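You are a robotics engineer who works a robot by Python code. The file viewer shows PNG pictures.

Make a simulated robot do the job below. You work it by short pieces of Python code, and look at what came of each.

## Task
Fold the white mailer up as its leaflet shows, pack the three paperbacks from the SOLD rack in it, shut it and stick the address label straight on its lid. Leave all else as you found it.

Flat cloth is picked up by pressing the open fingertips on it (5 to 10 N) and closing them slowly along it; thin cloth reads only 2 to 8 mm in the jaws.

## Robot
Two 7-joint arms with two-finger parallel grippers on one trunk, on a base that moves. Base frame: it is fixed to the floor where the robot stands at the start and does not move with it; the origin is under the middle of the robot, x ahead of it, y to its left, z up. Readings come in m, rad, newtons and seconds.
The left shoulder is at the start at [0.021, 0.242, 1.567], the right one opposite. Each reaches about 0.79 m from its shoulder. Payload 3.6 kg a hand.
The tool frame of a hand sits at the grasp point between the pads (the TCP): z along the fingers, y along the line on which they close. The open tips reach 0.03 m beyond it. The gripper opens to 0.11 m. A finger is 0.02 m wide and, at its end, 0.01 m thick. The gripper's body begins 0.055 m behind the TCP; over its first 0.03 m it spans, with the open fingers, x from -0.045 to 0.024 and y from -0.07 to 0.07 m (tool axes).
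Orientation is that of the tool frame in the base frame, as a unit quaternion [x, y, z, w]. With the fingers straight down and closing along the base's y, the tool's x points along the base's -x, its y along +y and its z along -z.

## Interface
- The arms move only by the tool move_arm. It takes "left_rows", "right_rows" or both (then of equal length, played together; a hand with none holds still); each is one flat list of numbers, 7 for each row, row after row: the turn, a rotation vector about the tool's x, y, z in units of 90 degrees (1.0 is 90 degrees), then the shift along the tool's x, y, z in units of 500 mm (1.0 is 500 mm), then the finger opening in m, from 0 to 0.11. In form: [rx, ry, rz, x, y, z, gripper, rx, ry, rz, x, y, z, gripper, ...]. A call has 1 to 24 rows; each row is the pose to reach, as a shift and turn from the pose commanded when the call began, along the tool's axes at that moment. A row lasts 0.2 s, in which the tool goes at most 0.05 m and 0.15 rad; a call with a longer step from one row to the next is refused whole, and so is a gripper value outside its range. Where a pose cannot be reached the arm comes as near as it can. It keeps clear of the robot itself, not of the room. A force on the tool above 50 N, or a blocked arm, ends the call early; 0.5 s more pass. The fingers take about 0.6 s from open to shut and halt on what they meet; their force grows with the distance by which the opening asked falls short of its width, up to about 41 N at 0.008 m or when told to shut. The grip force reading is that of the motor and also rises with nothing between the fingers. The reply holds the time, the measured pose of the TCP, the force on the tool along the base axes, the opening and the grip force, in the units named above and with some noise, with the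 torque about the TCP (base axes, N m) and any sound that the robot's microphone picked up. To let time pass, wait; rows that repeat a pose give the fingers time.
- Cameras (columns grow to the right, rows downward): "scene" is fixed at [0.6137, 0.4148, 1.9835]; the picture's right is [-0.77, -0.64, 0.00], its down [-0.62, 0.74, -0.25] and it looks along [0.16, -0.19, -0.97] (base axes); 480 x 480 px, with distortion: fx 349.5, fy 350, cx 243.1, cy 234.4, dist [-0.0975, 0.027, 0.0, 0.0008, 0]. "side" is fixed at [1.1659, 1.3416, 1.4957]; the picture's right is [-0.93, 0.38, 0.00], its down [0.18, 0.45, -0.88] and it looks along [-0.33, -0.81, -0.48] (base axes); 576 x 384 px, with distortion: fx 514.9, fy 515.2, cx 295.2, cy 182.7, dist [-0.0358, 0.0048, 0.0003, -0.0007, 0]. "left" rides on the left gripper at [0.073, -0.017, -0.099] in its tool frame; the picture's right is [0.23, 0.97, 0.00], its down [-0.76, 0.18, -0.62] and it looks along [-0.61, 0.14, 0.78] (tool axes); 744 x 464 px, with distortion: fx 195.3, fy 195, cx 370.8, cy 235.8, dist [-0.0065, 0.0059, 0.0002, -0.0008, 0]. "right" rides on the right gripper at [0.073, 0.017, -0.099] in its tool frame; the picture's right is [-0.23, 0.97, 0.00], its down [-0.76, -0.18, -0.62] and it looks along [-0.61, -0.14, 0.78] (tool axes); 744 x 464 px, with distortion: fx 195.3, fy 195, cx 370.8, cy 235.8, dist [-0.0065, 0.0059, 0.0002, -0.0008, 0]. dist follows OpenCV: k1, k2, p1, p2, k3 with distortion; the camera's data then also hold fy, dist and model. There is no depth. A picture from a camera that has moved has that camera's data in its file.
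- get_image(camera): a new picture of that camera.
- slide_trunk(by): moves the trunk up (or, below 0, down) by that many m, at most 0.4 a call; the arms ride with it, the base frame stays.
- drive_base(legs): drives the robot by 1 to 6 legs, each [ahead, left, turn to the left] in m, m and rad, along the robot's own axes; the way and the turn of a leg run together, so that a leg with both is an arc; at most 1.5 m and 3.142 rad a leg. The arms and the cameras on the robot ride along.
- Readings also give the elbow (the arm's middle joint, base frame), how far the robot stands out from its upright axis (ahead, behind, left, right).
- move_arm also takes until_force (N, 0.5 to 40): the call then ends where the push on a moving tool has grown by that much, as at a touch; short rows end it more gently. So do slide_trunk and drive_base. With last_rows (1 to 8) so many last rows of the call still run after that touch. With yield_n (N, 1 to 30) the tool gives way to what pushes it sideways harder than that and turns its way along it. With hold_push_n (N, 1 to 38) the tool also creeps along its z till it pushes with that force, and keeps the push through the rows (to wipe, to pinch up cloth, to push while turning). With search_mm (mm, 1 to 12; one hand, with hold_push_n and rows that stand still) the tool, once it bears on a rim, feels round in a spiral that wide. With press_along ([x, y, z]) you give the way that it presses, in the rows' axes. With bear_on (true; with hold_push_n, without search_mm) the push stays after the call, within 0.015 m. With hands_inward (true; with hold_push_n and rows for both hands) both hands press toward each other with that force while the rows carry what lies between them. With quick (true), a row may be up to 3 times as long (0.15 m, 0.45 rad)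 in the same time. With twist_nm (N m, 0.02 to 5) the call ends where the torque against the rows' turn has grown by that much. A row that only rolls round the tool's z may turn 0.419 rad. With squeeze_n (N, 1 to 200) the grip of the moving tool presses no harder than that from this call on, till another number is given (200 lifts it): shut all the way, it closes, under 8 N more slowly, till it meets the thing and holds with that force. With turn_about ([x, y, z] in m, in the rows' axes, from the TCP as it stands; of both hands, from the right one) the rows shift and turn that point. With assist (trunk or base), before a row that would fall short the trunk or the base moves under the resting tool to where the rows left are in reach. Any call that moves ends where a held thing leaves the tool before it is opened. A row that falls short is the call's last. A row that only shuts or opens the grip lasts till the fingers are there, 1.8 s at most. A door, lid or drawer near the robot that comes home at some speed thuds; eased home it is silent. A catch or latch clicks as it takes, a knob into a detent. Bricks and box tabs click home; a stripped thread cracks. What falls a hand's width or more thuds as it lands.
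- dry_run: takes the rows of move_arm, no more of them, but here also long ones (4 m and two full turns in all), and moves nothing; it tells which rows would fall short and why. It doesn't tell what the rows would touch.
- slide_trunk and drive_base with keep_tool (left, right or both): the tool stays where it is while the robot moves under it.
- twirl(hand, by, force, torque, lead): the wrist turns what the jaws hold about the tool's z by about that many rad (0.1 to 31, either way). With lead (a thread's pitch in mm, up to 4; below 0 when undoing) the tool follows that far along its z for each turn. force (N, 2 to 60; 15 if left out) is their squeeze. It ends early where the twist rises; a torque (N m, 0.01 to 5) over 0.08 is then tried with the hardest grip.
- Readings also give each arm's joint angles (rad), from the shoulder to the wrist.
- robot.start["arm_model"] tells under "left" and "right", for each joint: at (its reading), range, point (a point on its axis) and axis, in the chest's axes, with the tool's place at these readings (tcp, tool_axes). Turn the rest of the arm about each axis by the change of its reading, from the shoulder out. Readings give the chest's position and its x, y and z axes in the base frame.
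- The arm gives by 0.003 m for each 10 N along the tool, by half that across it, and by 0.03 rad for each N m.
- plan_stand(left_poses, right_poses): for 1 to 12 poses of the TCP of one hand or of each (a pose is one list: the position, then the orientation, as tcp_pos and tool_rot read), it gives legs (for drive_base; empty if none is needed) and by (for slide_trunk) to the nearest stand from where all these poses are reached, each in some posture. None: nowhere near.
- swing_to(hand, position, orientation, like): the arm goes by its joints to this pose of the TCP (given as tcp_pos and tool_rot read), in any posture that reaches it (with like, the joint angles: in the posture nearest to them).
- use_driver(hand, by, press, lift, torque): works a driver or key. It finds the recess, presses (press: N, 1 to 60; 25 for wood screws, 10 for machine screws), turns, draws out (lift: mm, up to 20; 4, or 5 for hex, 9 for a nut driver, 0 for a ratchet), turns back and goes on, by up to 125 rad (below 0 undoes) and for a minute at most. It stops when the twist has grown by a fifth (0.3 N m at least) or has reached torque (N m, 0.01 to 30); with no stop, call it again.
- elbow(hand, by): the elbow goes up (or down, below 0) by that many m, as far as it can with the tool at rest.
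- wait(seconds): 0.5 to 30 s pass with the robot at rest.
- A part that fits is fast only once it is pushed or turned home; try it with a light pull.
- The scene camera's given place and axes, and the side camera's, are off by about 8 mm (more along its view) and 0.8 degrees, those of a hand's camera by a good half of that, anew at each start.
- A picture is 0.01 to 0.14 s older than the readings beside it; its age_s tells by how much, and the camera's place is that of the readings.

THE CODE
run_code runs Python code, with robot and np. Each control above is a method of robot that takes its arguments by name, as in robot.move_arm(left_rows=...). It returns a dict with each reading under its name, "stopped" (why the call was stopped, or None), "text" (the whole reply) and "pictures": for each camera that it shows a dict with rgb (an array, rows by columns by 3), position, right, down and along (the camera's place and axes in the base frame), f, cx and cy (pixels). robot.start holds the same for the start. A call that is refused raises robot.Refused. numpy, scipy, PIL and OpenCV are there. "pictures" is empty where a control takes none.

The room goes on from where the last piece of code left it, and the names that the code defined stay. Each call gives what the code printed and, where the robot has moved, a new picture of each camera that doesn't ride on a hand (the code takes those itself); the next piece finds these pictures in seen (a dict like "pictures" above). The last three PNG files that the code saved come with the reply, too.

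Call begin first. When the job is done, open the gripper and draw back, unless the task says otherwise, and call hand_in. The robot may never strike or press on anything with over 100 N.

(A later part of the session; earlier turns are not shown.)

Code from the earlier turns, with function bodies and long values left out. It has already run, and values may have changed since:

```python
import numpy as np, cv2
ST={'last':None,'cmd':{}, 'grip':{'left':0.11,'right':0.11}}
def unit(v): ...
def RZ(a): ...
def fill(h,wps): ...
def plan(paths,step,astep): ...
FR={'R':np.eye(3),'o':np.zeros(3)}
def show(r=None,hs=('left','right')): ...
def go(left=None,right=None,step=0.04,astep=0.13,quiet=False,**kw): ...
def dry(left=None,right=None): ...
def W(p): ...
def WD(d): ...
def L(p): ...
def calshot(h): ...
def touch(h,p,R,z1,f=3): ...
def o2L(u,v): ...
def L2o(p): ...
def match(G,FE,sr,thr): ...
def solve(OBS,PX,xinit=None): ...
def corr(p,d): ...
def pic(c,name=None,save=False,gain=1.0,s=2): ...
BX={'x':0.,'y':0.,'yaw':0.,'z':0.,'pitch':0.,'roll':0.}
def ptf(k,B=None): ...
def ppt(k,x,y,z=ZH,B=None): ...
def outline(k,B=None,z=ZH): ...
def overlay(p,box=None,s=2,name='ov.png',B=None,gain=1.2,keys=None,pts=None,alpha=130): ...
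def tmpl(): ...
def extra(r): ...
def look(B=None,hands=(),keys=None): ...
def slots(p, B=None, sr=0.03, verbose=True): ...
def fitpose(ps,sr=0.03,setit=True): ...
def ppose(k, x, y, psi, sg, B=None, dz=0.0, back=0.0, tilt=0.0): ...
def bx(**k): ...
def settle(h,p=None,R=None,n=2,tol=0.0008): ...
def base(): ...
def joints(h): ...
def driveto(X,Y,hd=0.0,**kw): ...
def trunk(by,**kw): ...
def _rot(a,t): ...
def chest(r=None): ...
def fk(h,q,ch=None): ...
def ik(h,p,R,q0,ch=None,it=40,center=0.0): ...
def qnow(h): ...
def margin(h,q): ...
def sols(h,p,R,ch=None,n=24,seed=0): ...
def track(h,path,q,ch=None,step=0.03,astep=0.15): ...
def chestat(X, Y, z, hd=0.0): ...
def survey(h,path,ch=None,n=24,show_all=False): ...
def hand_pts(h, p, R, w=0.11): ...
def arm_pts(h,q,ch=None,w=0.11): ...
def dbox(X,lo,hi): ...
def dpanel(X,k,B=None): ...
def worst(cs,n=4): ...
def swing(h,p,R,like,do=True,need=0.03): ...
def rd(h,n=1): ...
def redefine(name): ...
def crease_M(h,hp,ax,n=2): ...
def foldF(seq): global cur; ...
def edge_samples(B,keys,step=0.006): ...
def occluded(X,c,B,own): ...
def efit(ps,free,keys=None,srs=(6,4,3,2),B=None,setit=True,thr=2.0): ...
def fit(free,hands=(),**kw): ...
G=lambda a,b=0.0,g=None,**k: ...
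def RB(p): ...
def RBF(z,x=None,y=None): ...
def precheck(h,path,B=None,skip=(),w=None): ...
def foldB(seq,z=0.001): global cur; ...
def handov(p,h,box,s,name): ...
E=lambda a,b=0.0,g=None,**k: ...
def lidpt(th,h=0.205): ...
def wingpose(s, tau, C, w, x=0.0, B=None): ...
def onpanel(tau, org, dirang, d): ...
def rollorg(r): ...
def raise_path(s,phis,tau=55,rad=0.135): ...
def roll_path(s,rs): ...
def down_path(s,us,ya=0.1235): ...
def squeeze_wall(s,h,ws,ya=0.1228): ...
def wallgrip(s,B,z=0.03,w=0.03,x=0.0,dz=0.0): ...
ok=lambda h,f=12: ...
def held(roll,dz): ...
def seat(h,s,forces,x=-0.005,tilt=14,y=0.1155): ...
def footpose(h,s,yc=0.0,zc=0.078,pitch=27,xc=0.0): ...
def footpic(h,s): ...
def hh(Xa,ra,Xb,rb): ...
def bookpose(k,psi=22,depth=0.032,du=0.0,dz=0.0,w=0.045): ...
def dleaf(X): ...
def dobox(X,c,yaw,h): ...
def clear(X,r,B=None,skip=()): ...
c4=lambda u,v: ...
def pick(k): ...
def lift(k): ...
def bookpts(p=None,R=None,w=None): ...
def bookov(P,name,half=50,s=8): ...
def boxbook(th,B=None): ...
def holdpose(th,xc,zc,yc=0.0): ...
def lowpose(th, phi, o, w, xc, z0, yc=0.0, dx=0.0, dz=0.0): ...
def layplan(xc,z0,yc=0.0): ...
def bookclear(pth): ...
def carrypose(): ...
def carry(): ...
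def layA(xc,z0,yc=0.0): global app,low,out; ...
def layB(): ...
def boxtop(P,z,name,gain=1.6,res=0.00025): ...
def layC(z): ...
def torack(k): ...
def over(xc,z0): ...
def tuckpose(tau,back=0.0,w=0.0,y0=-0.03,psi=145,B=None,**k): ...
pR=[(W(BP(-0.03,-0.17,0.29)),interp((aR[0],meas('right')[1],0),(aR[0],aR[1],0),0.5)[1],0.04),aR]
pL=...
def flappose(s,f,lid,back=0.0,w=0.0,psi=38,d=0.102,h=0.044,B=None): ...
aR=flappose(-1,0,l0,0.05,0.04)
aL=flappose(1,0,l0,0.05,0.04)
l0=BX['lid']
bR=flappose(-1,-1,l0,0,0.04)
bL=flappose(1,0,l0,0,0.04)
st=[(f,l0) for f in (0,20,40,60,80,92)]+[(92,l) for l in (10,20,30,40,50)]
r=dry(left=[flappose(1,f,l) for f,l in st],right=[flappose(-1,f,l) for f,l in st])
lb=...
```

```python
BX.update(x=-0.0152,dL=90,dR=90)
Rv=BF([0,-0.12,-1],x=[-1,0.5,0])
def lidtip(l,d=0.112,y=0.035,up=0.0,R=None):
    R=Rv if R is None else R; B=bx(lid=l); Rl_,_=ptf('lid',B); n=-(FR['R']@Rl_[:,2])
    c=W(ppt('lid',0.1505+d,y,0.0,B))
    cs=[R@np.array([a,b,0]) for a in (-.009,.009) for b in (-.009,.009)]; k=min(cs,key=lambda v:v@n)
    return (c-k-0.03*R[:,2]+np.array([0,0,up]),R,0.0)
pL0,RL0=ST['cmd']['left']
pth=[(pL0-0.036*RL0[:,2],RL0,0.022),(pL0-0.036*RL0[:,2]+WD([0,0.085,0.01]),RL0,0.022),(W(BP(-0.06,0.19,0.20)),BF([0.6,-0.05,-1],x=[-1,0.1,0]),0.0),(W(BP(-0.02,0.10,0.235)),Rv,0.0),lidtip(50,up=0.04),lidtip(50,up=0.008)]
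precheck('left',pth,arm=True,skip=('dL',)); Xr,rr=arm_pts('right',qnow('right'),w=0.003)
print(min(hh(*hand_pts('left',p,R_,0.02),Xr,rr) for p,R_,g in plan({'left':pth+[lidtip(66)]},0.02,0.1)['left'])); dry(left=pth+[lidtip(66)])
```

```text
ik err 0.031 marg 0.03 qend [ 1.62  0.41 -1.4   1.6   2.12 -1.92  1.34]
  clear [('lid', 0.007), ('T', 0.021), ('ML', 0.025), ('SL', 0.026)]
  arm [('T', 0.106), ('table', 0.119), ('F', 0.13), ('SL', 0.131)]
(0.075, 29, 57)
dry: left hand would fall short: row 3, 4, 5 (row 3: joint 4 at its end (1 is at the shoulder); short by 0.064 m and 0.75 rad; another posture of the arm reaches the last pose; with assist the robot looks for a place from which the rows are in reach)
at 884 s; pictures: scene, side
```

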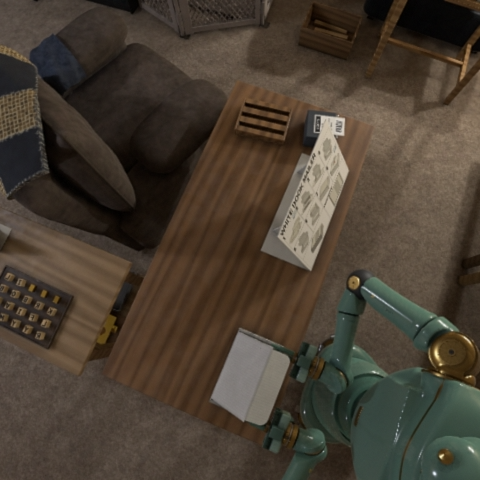

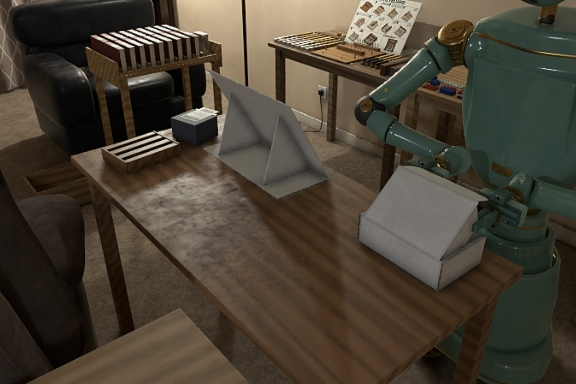

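```python
pth=[(pL0-0.034*RL0[:,2],RL0,0.022),(pL0-0.03*RL0[:,2]+WD([0,0.10,0.02]),RL0,0.022),(W(BP(0.01,0.225,0.17)),BF([0.8,-0.05,-0.6],x=[-1,0.05,-1]),0.0),(W(BP(0.05,0.19,0.22)),BF([0.3,-0.15,-1],x=[-1,0.3,0]),0.0),(W(BP(0.01,0.09,0.235)),Rv,0.0),lidtip(50,up=0.04),lidtip(50,up=0.008)]
precheck('left',pth,arm=True,skip=('dL',)); r=dry(left=pth+[lidtip(66)])
if 'every row' in r['text']:
    go(left=[(None,None,0.022)]*4); show(hs=['right'])
    go(left=pth[:1],step=0.01)
    if ST['ok']: go(left=pth[1:-1],step=0.03,astep=0.11)
    joints('left'); show(hs=['right'])
    fit('x y yaw lid dL',hands=('right','left'),srs=(8,6,4,3,2)); look(hands=('left',))
```

```text
ik err 0.0 marg 0.08 qend [ 1.84  0.41 -1.7   1.6   2.18 -1.62  1.2 ]
  clear [('lid', 0.007), ('T', 0.023), ('ML', 0.025), ('SL', 0.026)]
  arm [('T', 0.106), ('table', 0.119), ('F', 0.13), ('SL', 0.131)]
dry: every row is in reach
left p [-0.0708  0.2062  0.1135] z [ 1.   -0.01 -0.06] x [-0.06 -0.02 -1.  ] F [-0.1  0.3  0.3] T [-0.    0.02  0.01] w 0.0219 gf 0.0
right p [-0.0767 -0.0079  0.1139] z [ 1.   -0.05 -0.06] x [-0.06  0.03 -1.  ] F [-1.8 -0.6  1.9] T [ 0.09 -0.06  0.15] w 0.0021 gf 25.3
left p [-0.1048  0.2071  0.1157] z [ 1.   -0.01 -0.06] x [-0.06 -0.02 -1.  ] F [0.9 0.5 0.2] T [ 0.01 -0.    0.  ] w 0.0219 gf 0.1
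left p [-0.0109  0.14    0.2205] z [-0.   -0.12 -0.99] x [-0.88  0.47 -0.05] F [-1.2  0.2 -0.1] T [-0.02 -0.02  0.02] w 0.0 gf 0.1
left q [2.065, 0.384, -1.902, 1.614, 2.33, -1.478, 1.103] elb [-0.1436  0.4126  0.4643]
right p [-0.0767 -0.0078  0.1137] z [ 1.   -0.05 -0.06] x [-0.06  0.03 -1.  ] F [-0.7 -0.6  0.9] T [ 0.08 -0.04  0.08] w 0.0021 gf 25.5
fit {'x': -0.0139, 'y': 0.0972, 'yaw': -1.3, 'lid': 49.4, 'dL': 87.1} med px 0.36 n 237
at 892 s; pictures: scene, side, fx.png, left.png
```

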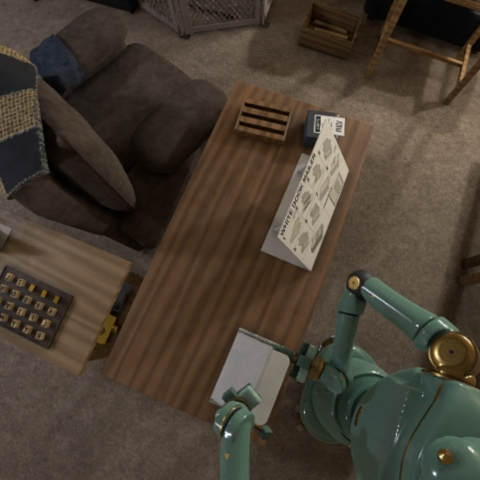

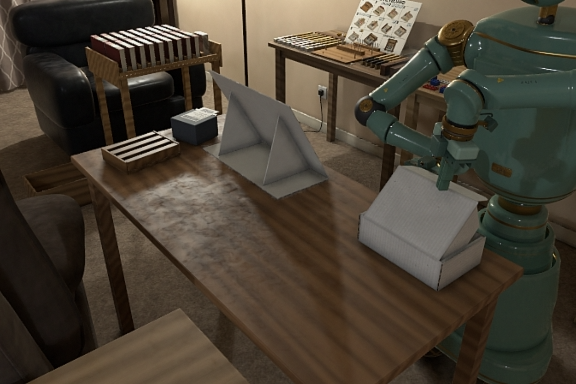

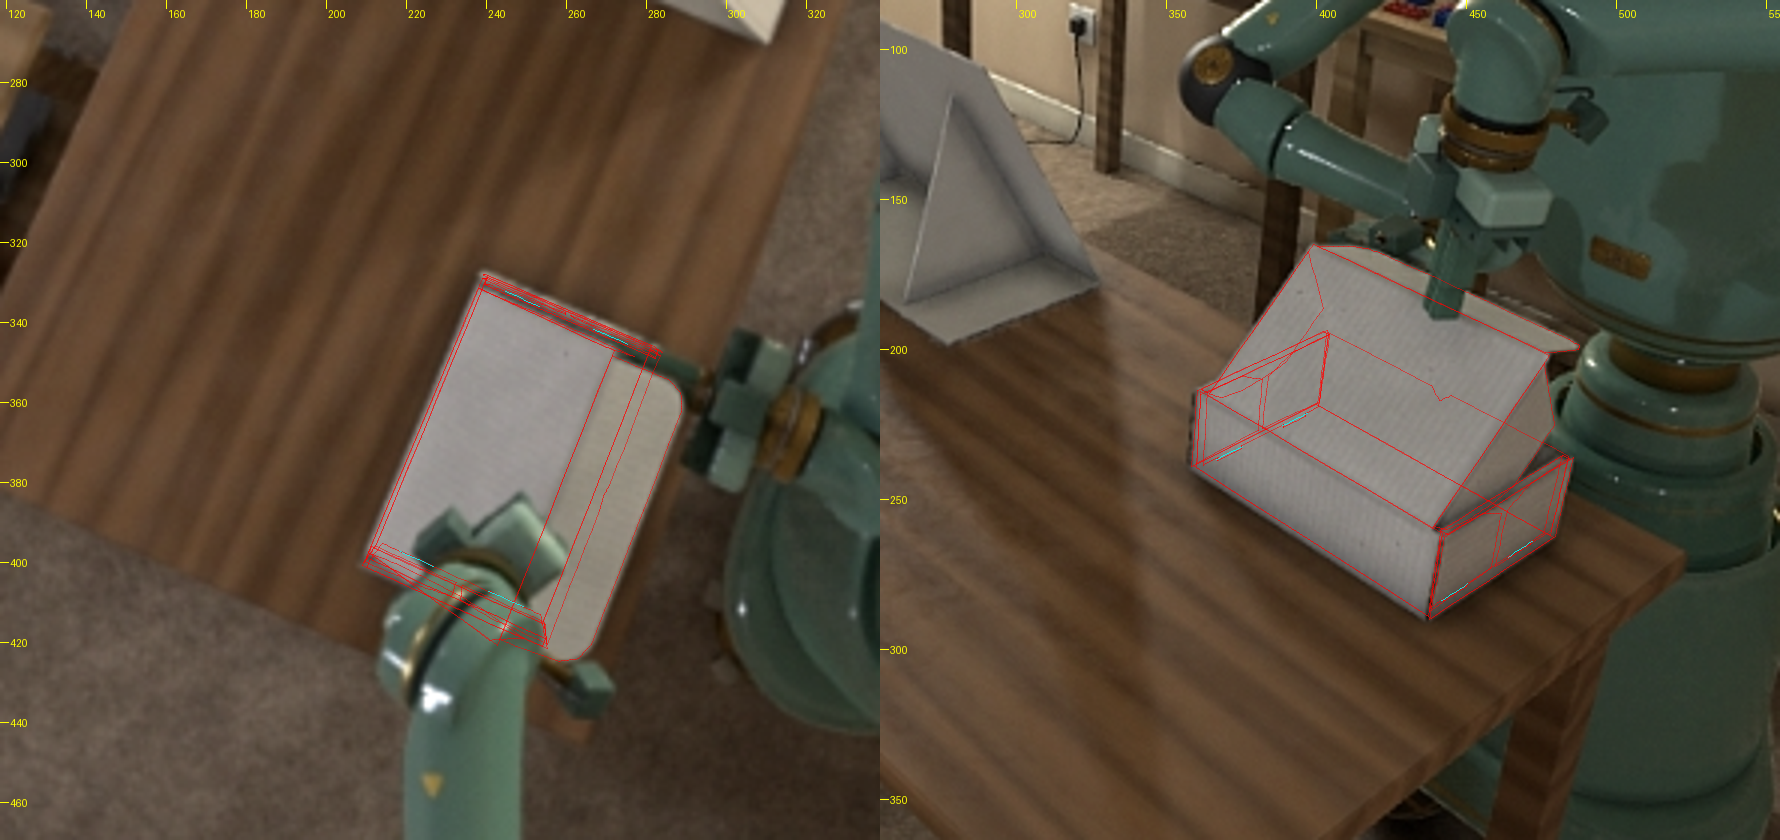

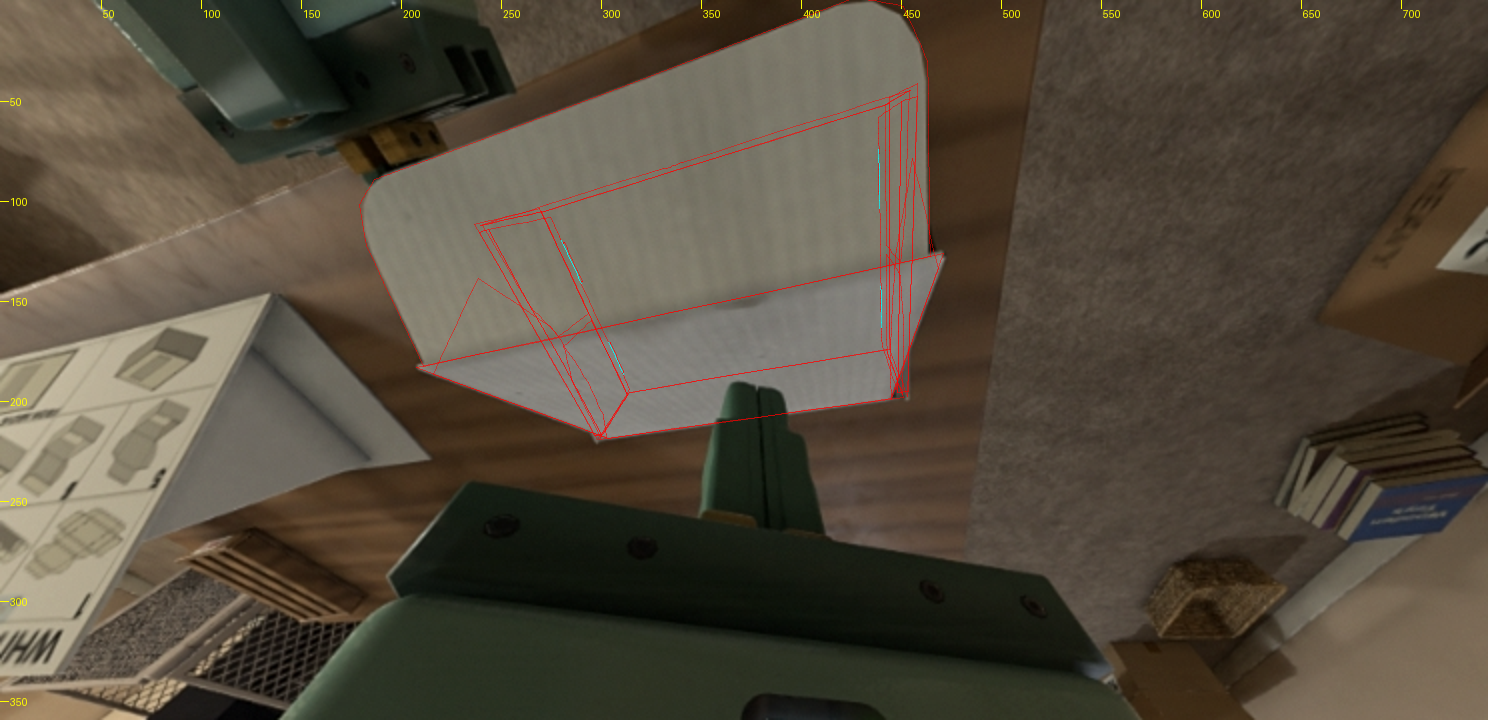

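```python
go(left=[lidtip(49.4,up=0.008)],step=0.015,quiet=True); go(left=[lidtip(49.4,up=0.0)],step=0.002,until_force=2)
pR0,RR0=ST['cmd']['right']
pth=[(pR0-0.034*RR0[:,2],RR0,0.022),(pR0-0.03*RR0[:,2]+WD([0,-0.09,0.02]),RR0,0.022),(W(BP(-0.01,-0.215,0.17)),BF([0.8,0.05,-0.6],x=[-1,-0.05,-1]),0.05)]
precheck('right',pth,arm=True,skip=('dR',)); r=dry(right=pth)
if 'every row' in r['text']:
    go(right=[(None,None,0.022)]*4); show(hs=['left'])
    go(right=pth[:1],step=0.01)
    if ST['ok']: go(right=pth[1:],step=0.03,astep=0.11)
    fit('x y yaw lid dR',hands=('right','left'),srs=(8,6,4,3,2)); look(hands=('left',))
```

```text
left p [-0.0042  0.1384  0.183 ] z [-0.   -0.12 -0.99] x [-0.88  0.47 -0.05] F [-0.1  0.  -0.1] T [0. 0. 0.] w 0.0 gf 0.0
  ik err 0.0 marg 0.08 qend [ 1.41  0.97 -1.58  2.35  0.77 -1.6   1.96]
  clear [('T', 0.023), ('MR', 0.025), ('SR', 0.026), ('F', 0.027)]
  arm [('T', 0.107), ('table', 0.123), ('SR', 0.132), ('F', 0.132)]
dry: every row is in reach
right p [-0.0767 -0.0087  0.1122] z [ 1.   -0.05 -0.07] x [-0.06  0.03 -1.  ] F [ 1.1  0.3 -0.5] T [0.   0.01 0.  ] w 0.0223 gf 0.1
left p [-0.0039  0.1385  0.1834] z [-0.   -0.12 -0.99] x [-0.88  0.47 -0.05] F [ 0.5 -0.7  1.9] T [-0.   -0.01  0.  ] w 0.0 gf 0.0
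right p [-0.1115 -0.0073  0.1153] z [ 1.   -0.05 -0.07] x [-0.06  0.03 -1.  ] F [-0.4  0.9 -0.2] T [-0.   -0.01  0.  ] w 0.0223 gf 0.1
right p [-0.029  -0.1174  0.1702] z [ 0.8   0.03 -0.6 ] x [-0.6  -0.01 -0.8 ] F [-0.   1.2 -0.6] T [-0.02 -0.03  0.  ] w 0.0499 gf 0.0
fit {'x': -0.0149, 'y': 0.0958, 'yaw': -2.2, 'lid': 47.7, 'dR': 84.3} med px 0.48 n 228
at 899 s; pictures: scene, side, fx.png, left.png
```

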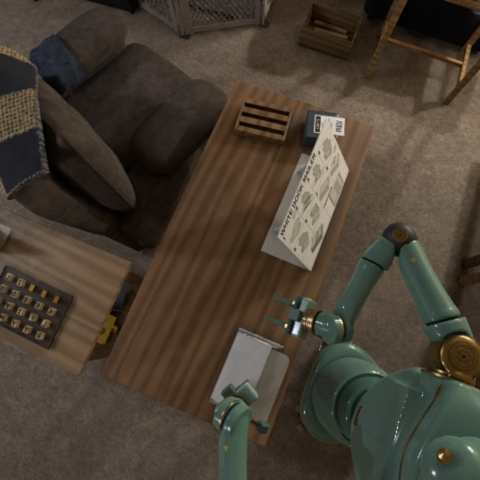

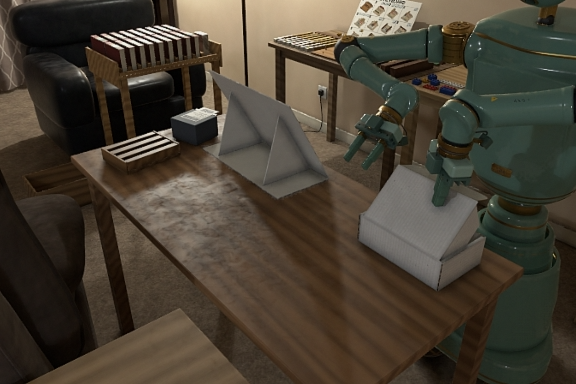

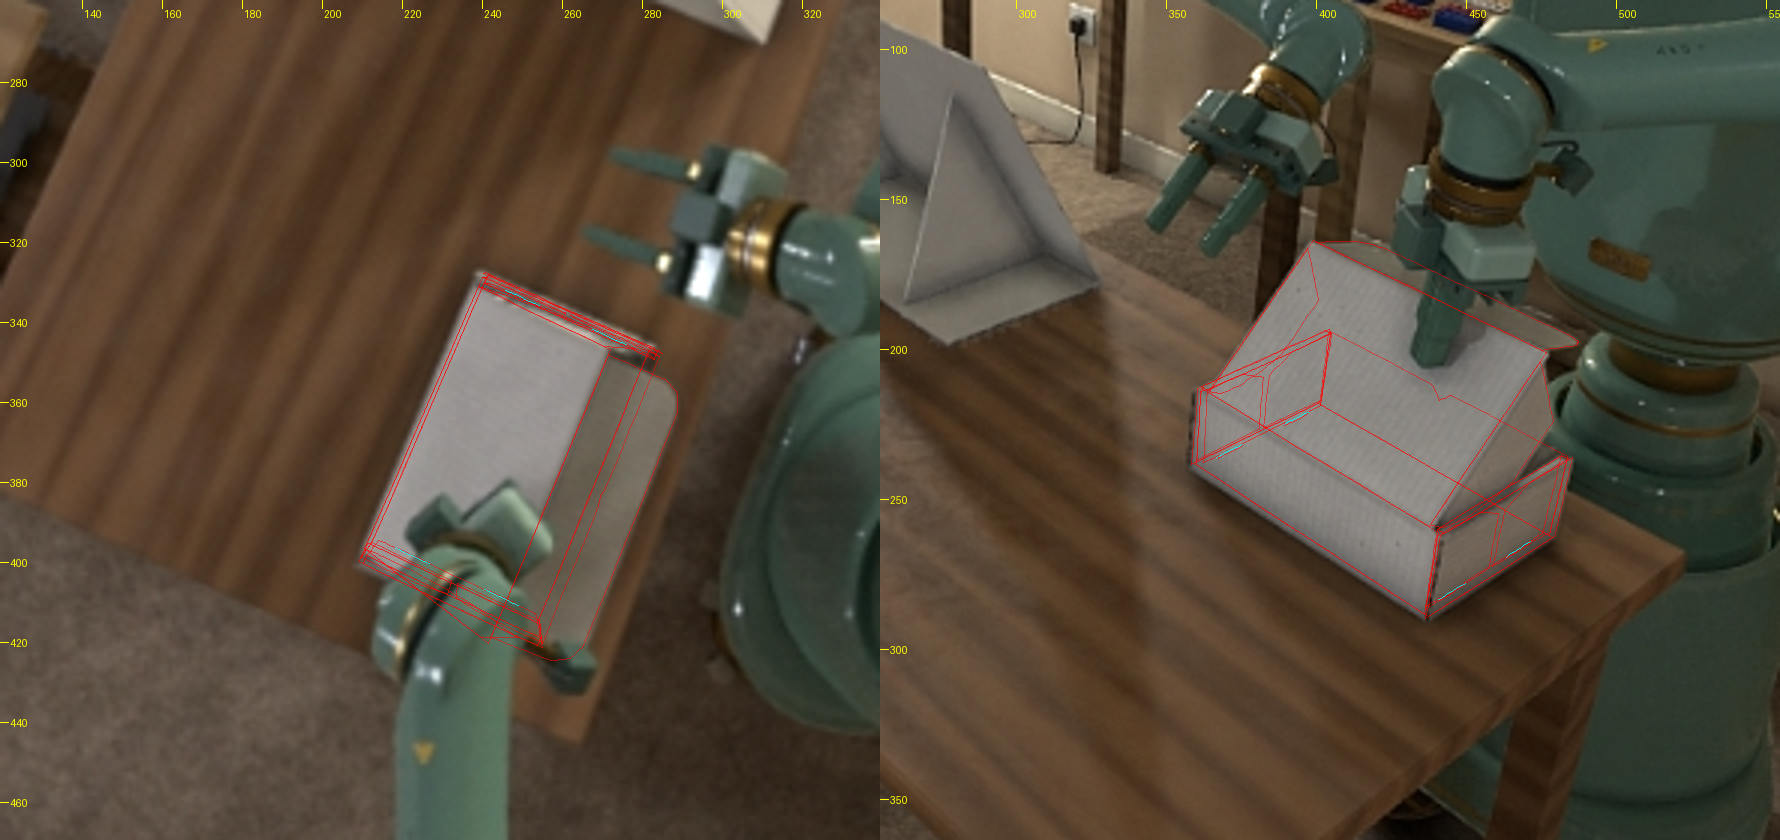

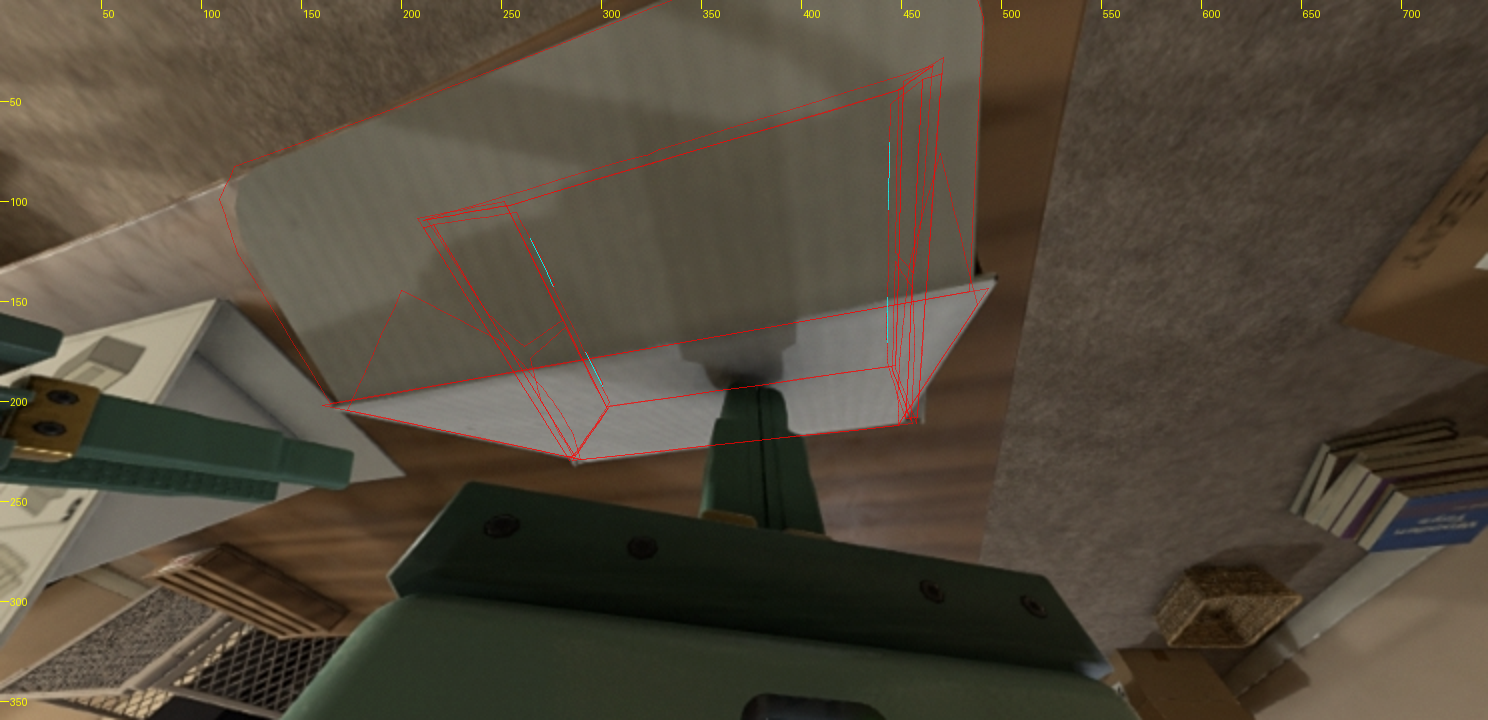

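```python
BX.update(x=-0.0148,y=0.0968,yaw=-1.6)
def mf(h,t=0.8):
    r=robot.wait(seconds=t); ST['last']=r; extra(r); return (FR['R'].T@np.array(r[h+'_mean force'])).round(2)
for l in (54,60,66,62,57,52,47):
    go(left=[lidtip(l)],step=0.004,quiet=True); F=mf('left'); B=fit('lid',hands=('left',),B=bx(lid=l-1),setit=False,srs=(6,4,3,2)); print(l,F)
    if F[2]<0.25 and l<66: break
BX.update(lid=B['lid']); look(hands=('left',))
```

```text
fit {'lid': 53.0} med px 0.49 n 195
54 [1.34 0.96 1.36]
fit {'lid': 58.6} med px 0.50 n 199
60 [-0.14  0.1   2.86]
fit {'lid': 65.3} med px 0.25 n 169
66 [ 1.56 -2.02  1.5 ]
fit {'lid': 61.4} med px 0.27 n 177
62 [0.01 0.53 0.19]
at 906 s; pictures: scene, side, fx.png, left.png
```

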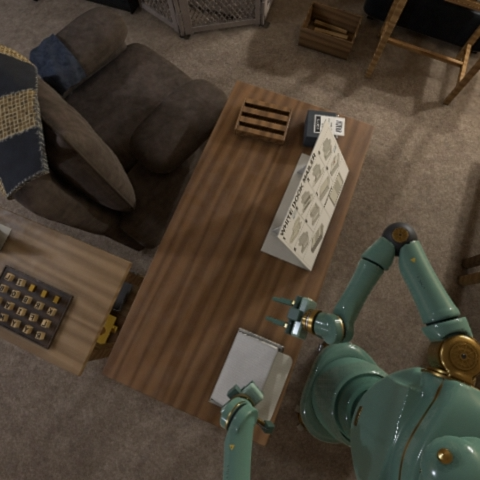

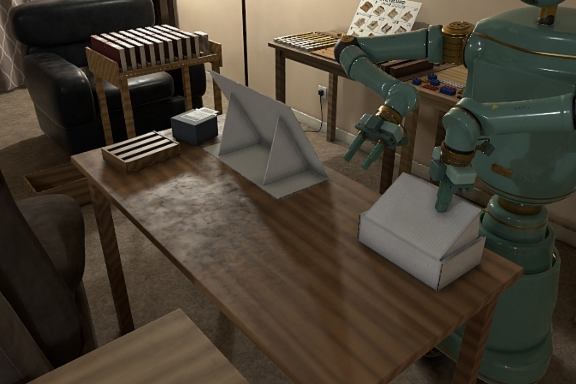

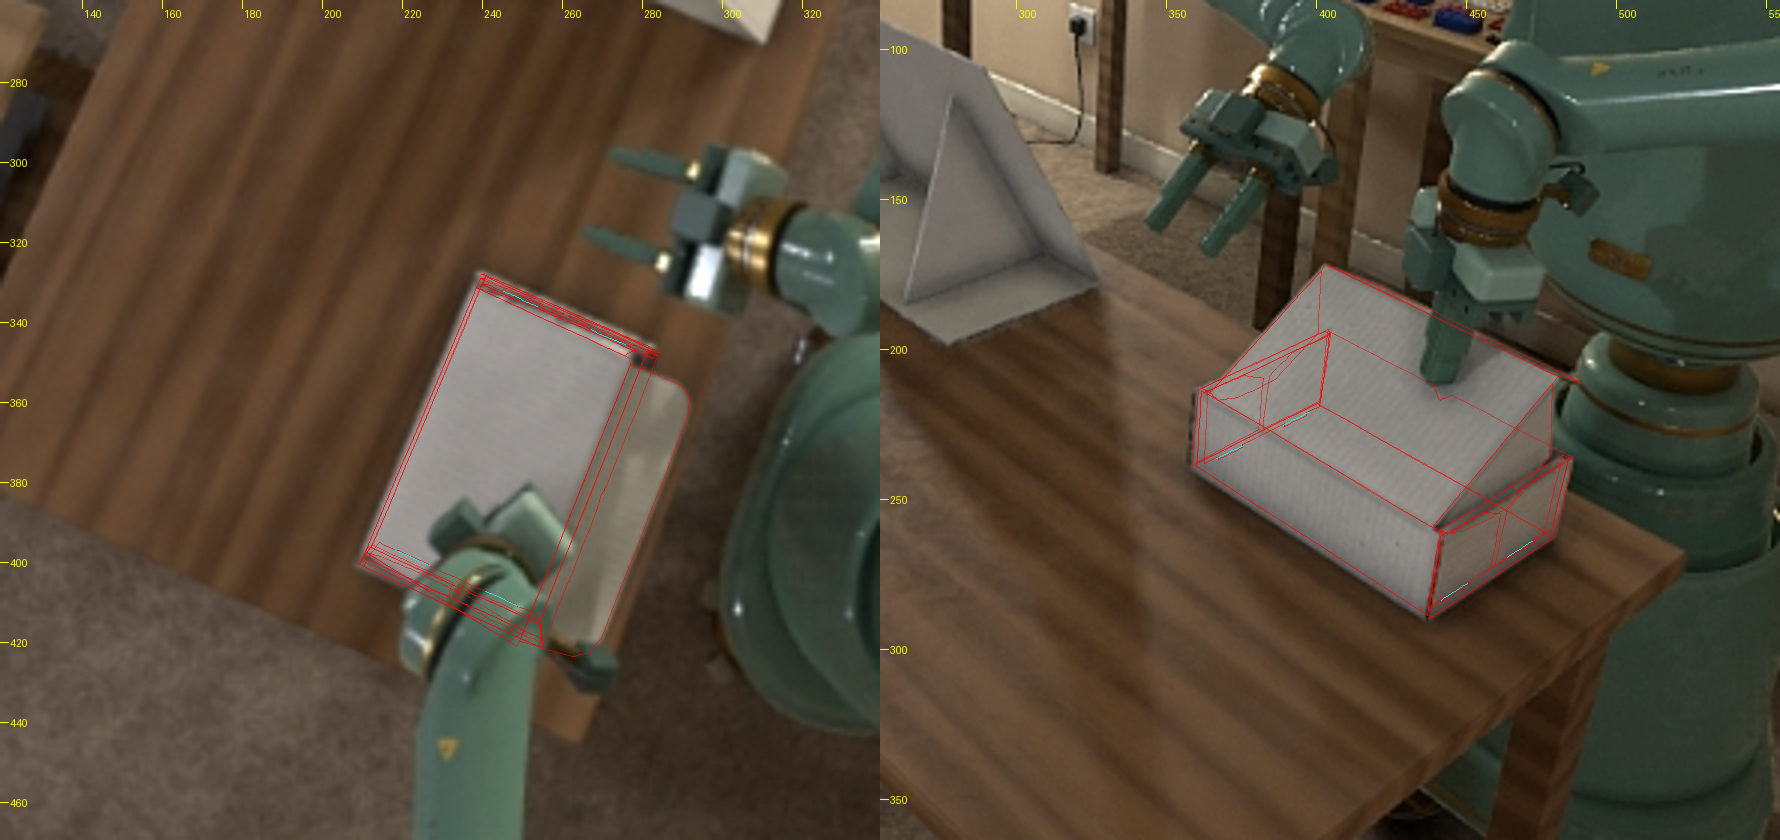

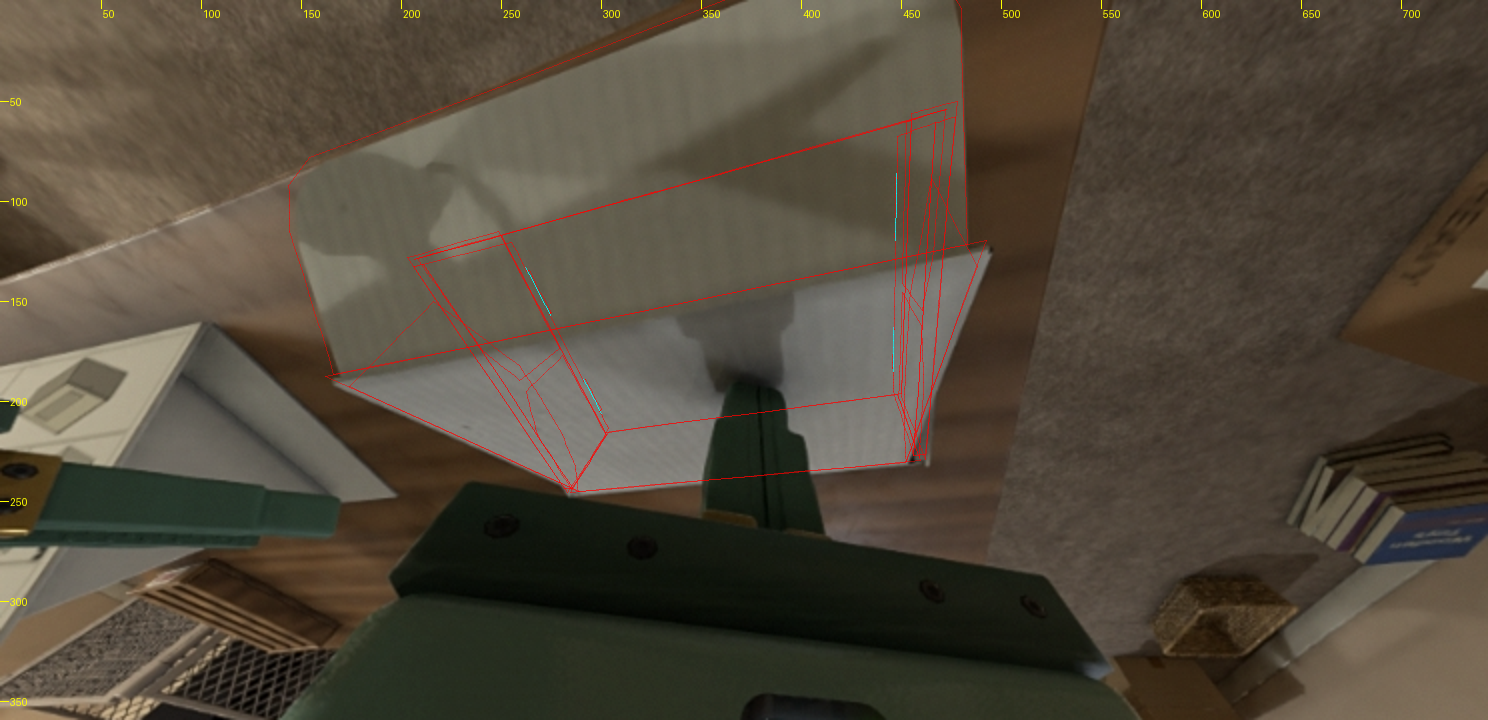

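```python
for l in (58,54,50,45):
    go(left=[lidtip(l)],step=0.004,quiet=True); F=mf('left'); B=fit('lid',hands=('left',),B=bx(lid=max(l,BX['lid']-2)),setit=False,srs=(8,6,4,3,2)); print(l,F); BX.update(lid=B['lid'])
    if B['lid']>l+3: break
look(hands=('left',))
```

```text
fit {'lid': 57.3} med px 0.25 n 198
58 [ 0.19 -0.29  0.1 ]
fit {'lid': 57.3} med px 0.28 n 197
54 [-0.23  0.03  0.03]
at 909 s; pictures: scene, side, fx.png, left.png
```

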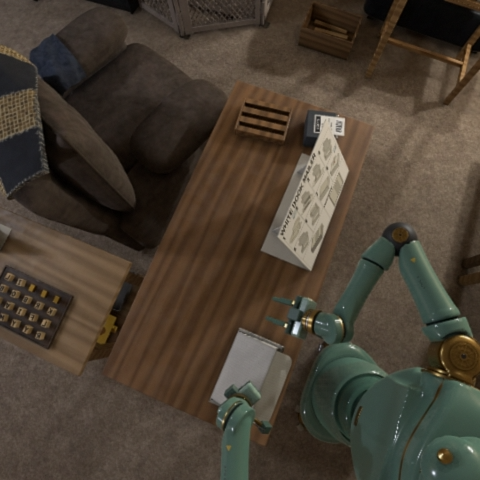

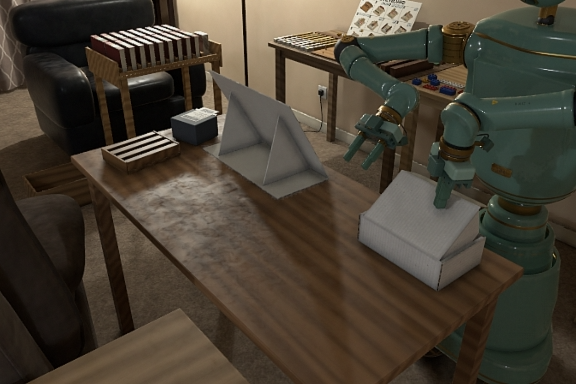

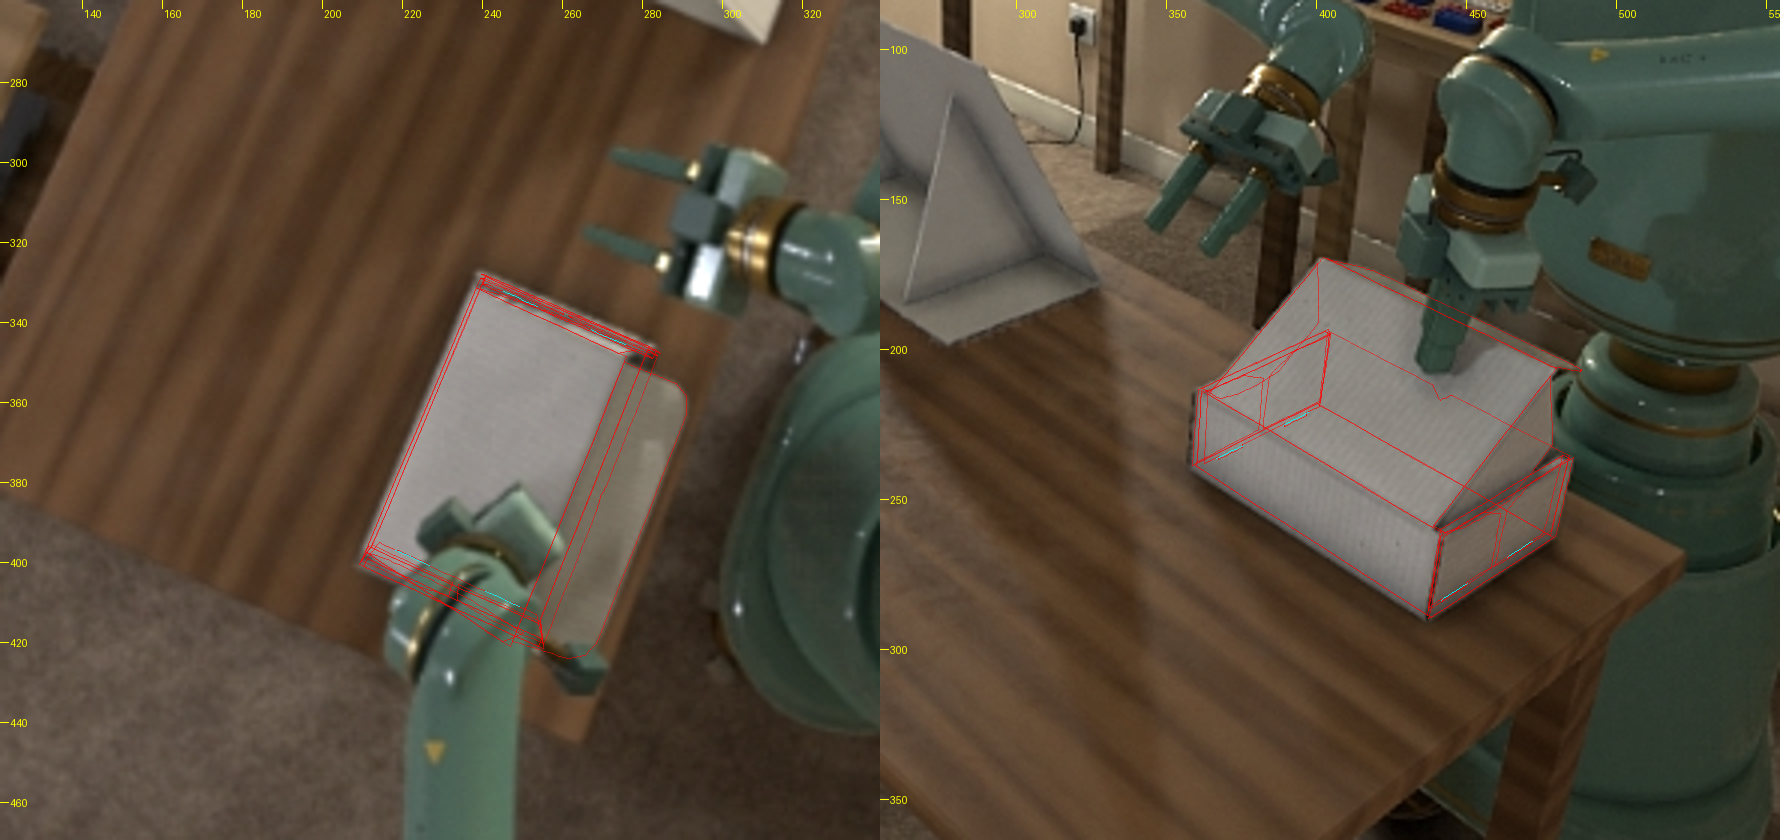

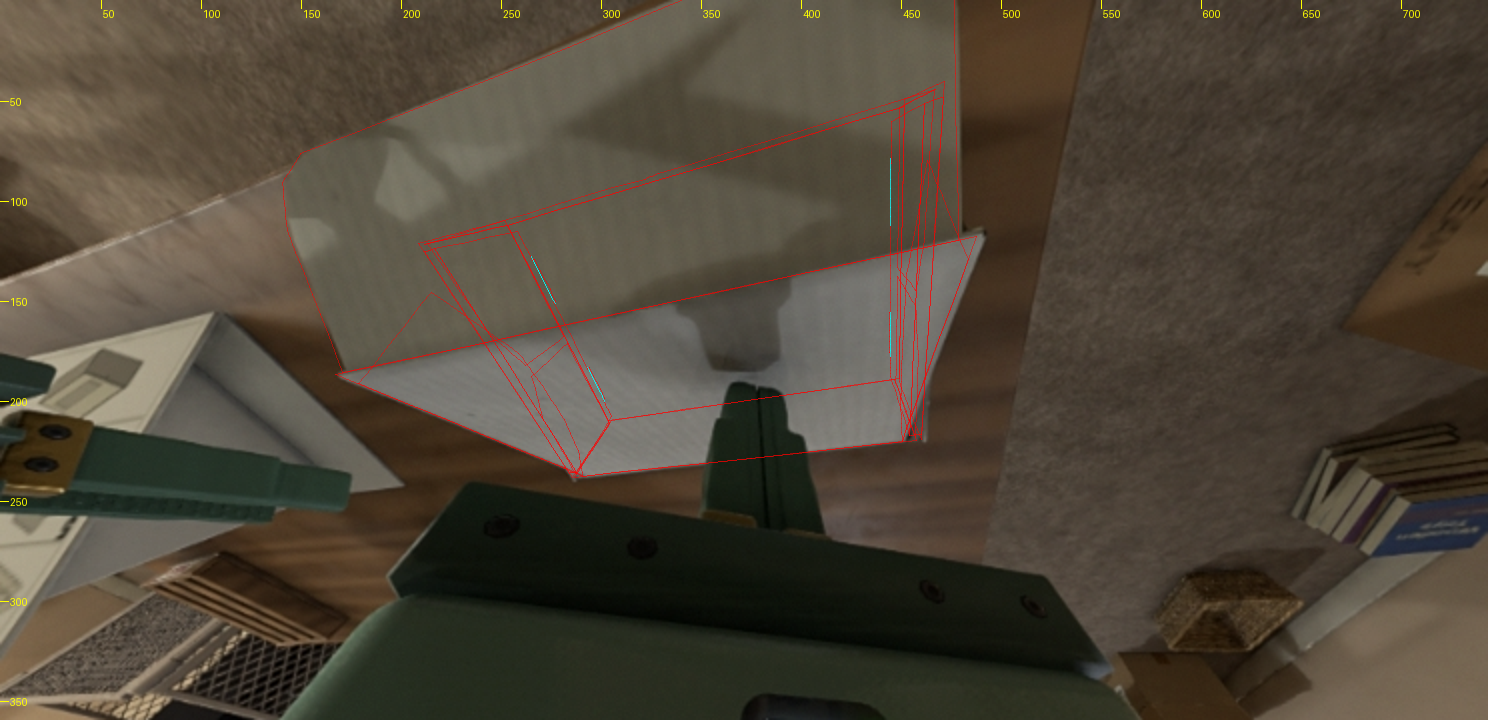

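```python
def vpose(lid,tau,a=0.045,b=0.047,y=-0.005,back=0.0,wx=0.0,B=None):
    B=dict(B or BX,lid=lid,T=tau)
    A=W(ppt('lid',0.2995-a,y,0.0,B)); Bp=W(ppt('T',0.2995+b,y,0.0,B)); w=np.linalg.norm(A-Bp)
    ex=WD(RZ(B['yaw'])@[0,-1,0]); ey=unit(Bp-A); ez=np.cross(ex,ey)
    if ez[2]>0: ey=-ey; ez=-ez
    R=np.array([ex,ey,ez]).T
    return ((A+Bp)/2-(0.03+back)*ez,R,min(0.11,w+wx))
Rb_=BF([0.0,-0.1,-1],x=[1,0,0])
def stop(gap,z=0.042,y=0.0,w=0.09): return (tipP(BP(0.0775+0.010+gap,y,z),Rb_),Rb_,w)
pL=[(W(BP(0.03,0.06,0.23)),Rv,0.05),(W(BP(0.06,0.05,0.23)),BF([0.05,-0.15,-1],x=[-0.1,1,0]),0.09),(W(BP(0.10,0.02,0.19)),Rb_,0.09),stop(0.012)]
precheck('left',pL,arm=True); dry(left=pL)
vs=[vpose(57.3,60,back=0.05),vpose(57.3,60,back=0.006)]+[vpose(57.5,t) for t in (60,75,90,109)]+[vpose(69,109)]
pR=[(W(BP(-0.03,-0.16,0.25)),BF([0.3,0.05,-1],x=[-1,-1,0]),0.08),(W(BP(-0.05,-0.06,0.25)),vs[0][1],vs[0][2]),vs[0]]
precheck('right',pR,arm=True); dry(right=pR+vs[1:])
print([(L(p).round(3),(FR['R'].T@R[:,2]).round(2),round(w,3)) for p,R,w in vs])
Xl,rl=hand_pts('left',*stop(0)); print([hh(*hand_pts('right',*v),Xl,rl) for v in vs])
print(worst([clear(*hand_pts('right',*vs[-1]),bx(lid=69,T=109),('T','lid'))]))
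```

```text
ik err 0.0 marg 0.43 qend [ 1.42  0.02 -1.3   0.83  1.76 -1.75 -1.84]
  clear [('B', 0.008), ('lid', 0.009), ('books', 0.012), ('T', 0.032)]
  arm [('lid', 0.069), ('T', 0.07), ('dL', 0.073), ('B', 0.139)]
dry: every row is in reach
  ik err 0.0 marg 0.15 qend [ 1.85  0.16 -1.6   1.55  2.33 -1.91  0.44]
  clear [('lid', 0.038), ('dR', 0.039), ('T', 0.041), ('MR', 0.085)]
  arm [('leaf', 0.152), ('T', 0.152), ('lid', 0.157), ('dR', 0.162)]
dry: right hand would fall short: row 4, 5 (row 4: the arm would meet the other arm; short by 0.046 m and 0.0 rad; another posture of the arm reaches the last pose; with assist the robot looks for a place from which the rows are in reach)
[(array([-0.058,  0.093,  0.218]), array([-0.06,  0.  , -1.  ]), np.float64(0.081)), (array([-0.061,  0.093,  0.175]), array([-0.06,  0.  , -1.  ]), np.float64(0.081)), (array([-0.062,  0.093,  0.168]), array([-0.06,  0.  , -1.  ]), np.float64(0.081)), (array([-0.062,  0.093,  0.163]), array([ 0.08, -0.  , -1.  ]), np.float64(0.075)), (array([-0.062,  0.093,  0.158]), array([ 0.21, -0.01, -0.98]), np.float64(0.067)), (array([-0.06 ,  0.093,  0.153]), array([ 0.38, -0.01, -0.93]), np.float64(0.056)), (array([-0.073,  0.093,  0.127]), array([ 0.55, -0.02, -0.83]), np.float64(0.056))]
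[(0.024, 24, 61), (0.016, 24, 61), (0.016, 36, 61), (0.027, 24, 61), (0.036, 24, 61), (0.043, 12, 35), (0.056, 12, 35)]
[('F', 0.008), ('books', 0.054), ('base', 0.08), ('table', 0.083)]
at 909 s; pictures: scene, side
```

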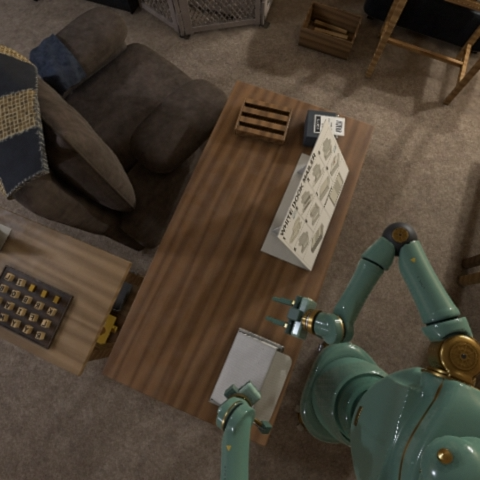

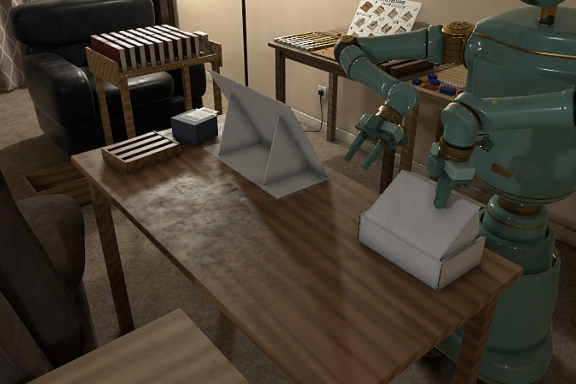

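```python
def vp(lid,tau,**k): return vpose(lid,tau,**dict(dict(a=0.027,y=-0.025),**k))
Rb_=BF([0.0,-0.12,-1],x=[1,0,0])
def stop(gap,z=0.044,y=0.02,w=0.105): return (tipP(BP(0.0775+0.010+gap,y,z),Rb_),Rb_,w)
pL=[(W(BP(0.03,0.06,0.23)),Rv,0.05),(W(BP(0.06,0.05,0.23)),BF([0.05,-0.15,-1],x=[-0.1,1,0]),0.09),(W(BP(0.105,0.03,0.19)),Rb_,0.105),stop(0.014)]
precheck('left',pL,arm=True); r=dry(left=pL)
if 'every row' in r['text']:
    go(left=pL,step=0.03); settle('left',*stop(0.014)[:2])
    vs=[vp(57.3,60,back=0.05),vp(57.3,60,back=0.006)]+[vp(57.5,t) for t in (60,75,90,109)]+[vp(69,109)]
    pR=[(W(BP(-0.03,-0.16,0.25)),BF([0.3,0.05,-1],x=[-1,-1,0]),0.08),(W(BP(-0.06,-0.07,0.245)),vs[0][1],vs[0][2]),vs[0]]
    precheck('right',pR,arm=True); r=dry(right=pR+vs[1:])
    Xl,rl=arm_pts('left',qnow('left')); print([hh(*hand_pts('right',*v),Xl,rl) for v in vs]); print([(FR['R'].T@R[:,2]).round(2) for p,R,w in vs])
    print(worst([clear(*hand_pts('right',*vs[-1]),bx(lid=69,T=109),('T','lid'))]))
    if 'every row' in r['text']:
        go(right=pR,step=0.03); settle('right',*vs[0][:2]); fit('x y yaw lid T',hands=('right','left')); look(hands=('left','right'))
```

```text
ik err 0.0 marg 0.5 qend [ 1.41  0.09 -1.28  0.89  1.77 -1.76 -1.85]
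  clear [('B', 0.01), ('lid', 0.011), ('books', 0.014), ('dL', 0.023)]
  arm [('lid', 0.071), ('T', 0.072), ('dL', 0.075), ('B', 0.14)]
dry: every row is in reach
left p [0.0894 0.1175 0.0712] z [-0.01 -0.12 -0.99] x [ 1.   -0.03 -0.  ] F [0.3 0.5 0.2] T [ 0.01  0.02 -0.02] w 0.1053 gf 0.0
left p [0.0856 0.1169 0.0741] z [ 0.   -0.13 -0.99] x [ 1.   -0.03  0.  ] F [-0.   0.3 -0.8] T [ 0.03 -0.02  0.01] w 0.1053 gf 0.1
  ik err 0.0 marg 0.16 qend [ 1.89  0.25 -1.61  1.78  2.2  -1.85  0.55]
  clear [('lid', 0.038), ('dR', 0.039), ('T', 0.041), ('MR', 0.085)]
  arm [('leaf', 0.152), ('T', 0.152), ('lid', 0.157), ('dR', 0.162)]
dry: every row is in reach
[(0.061, 24, 75), (0.057, 36, 75), (0.057, 36, 75), (0.068, 24, 75), (0.079, 12, 35), (0.08, 12, 35), (0.093, 12, 35)]
[array([ 0.08, -0.  , -1.  ]), array([ 0.08, -0.  , -1.  ]), array([ 0.08, -0.  , -1.  ]), array([ 0.26, -0.01, -0.97]), array([ 0.43, -0.01, -0.9 ]), array([ 0.65, -0.02, -0.76]), array([ 0.78, -0.02, -0.62])]
[('F', 0.006), ('books', 0.053), ('dR', 0.074), ('base', 0.078)]
right p [-0.0783  0.073   0.2236] z [ 0.08 -0.01 -1.  ] x [-0.03 -1.    0.  ] F [ 0.3 -0.3  1. ] T [ 0.04 -0.05  0.02] w 0.0666 gf 0.1
right p [-0.0762  0.0733  0.2224] z [ 0.08 -0.   -1.  ] x [-0.02 -1.   -0.  ] F [ 1.2  0.  -0.1] T [ 0.01 -0.01  0.  ] w 0.0666 gf 0.0
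fit {'x': -0.013, 'y': 0.0954, 'yaw': -1.8, 'lid': 57.4, 'T': 58.2} med px 0.47 n 211
at 924 s; pictures: scene, side, fx.png, left.png, right.png
```

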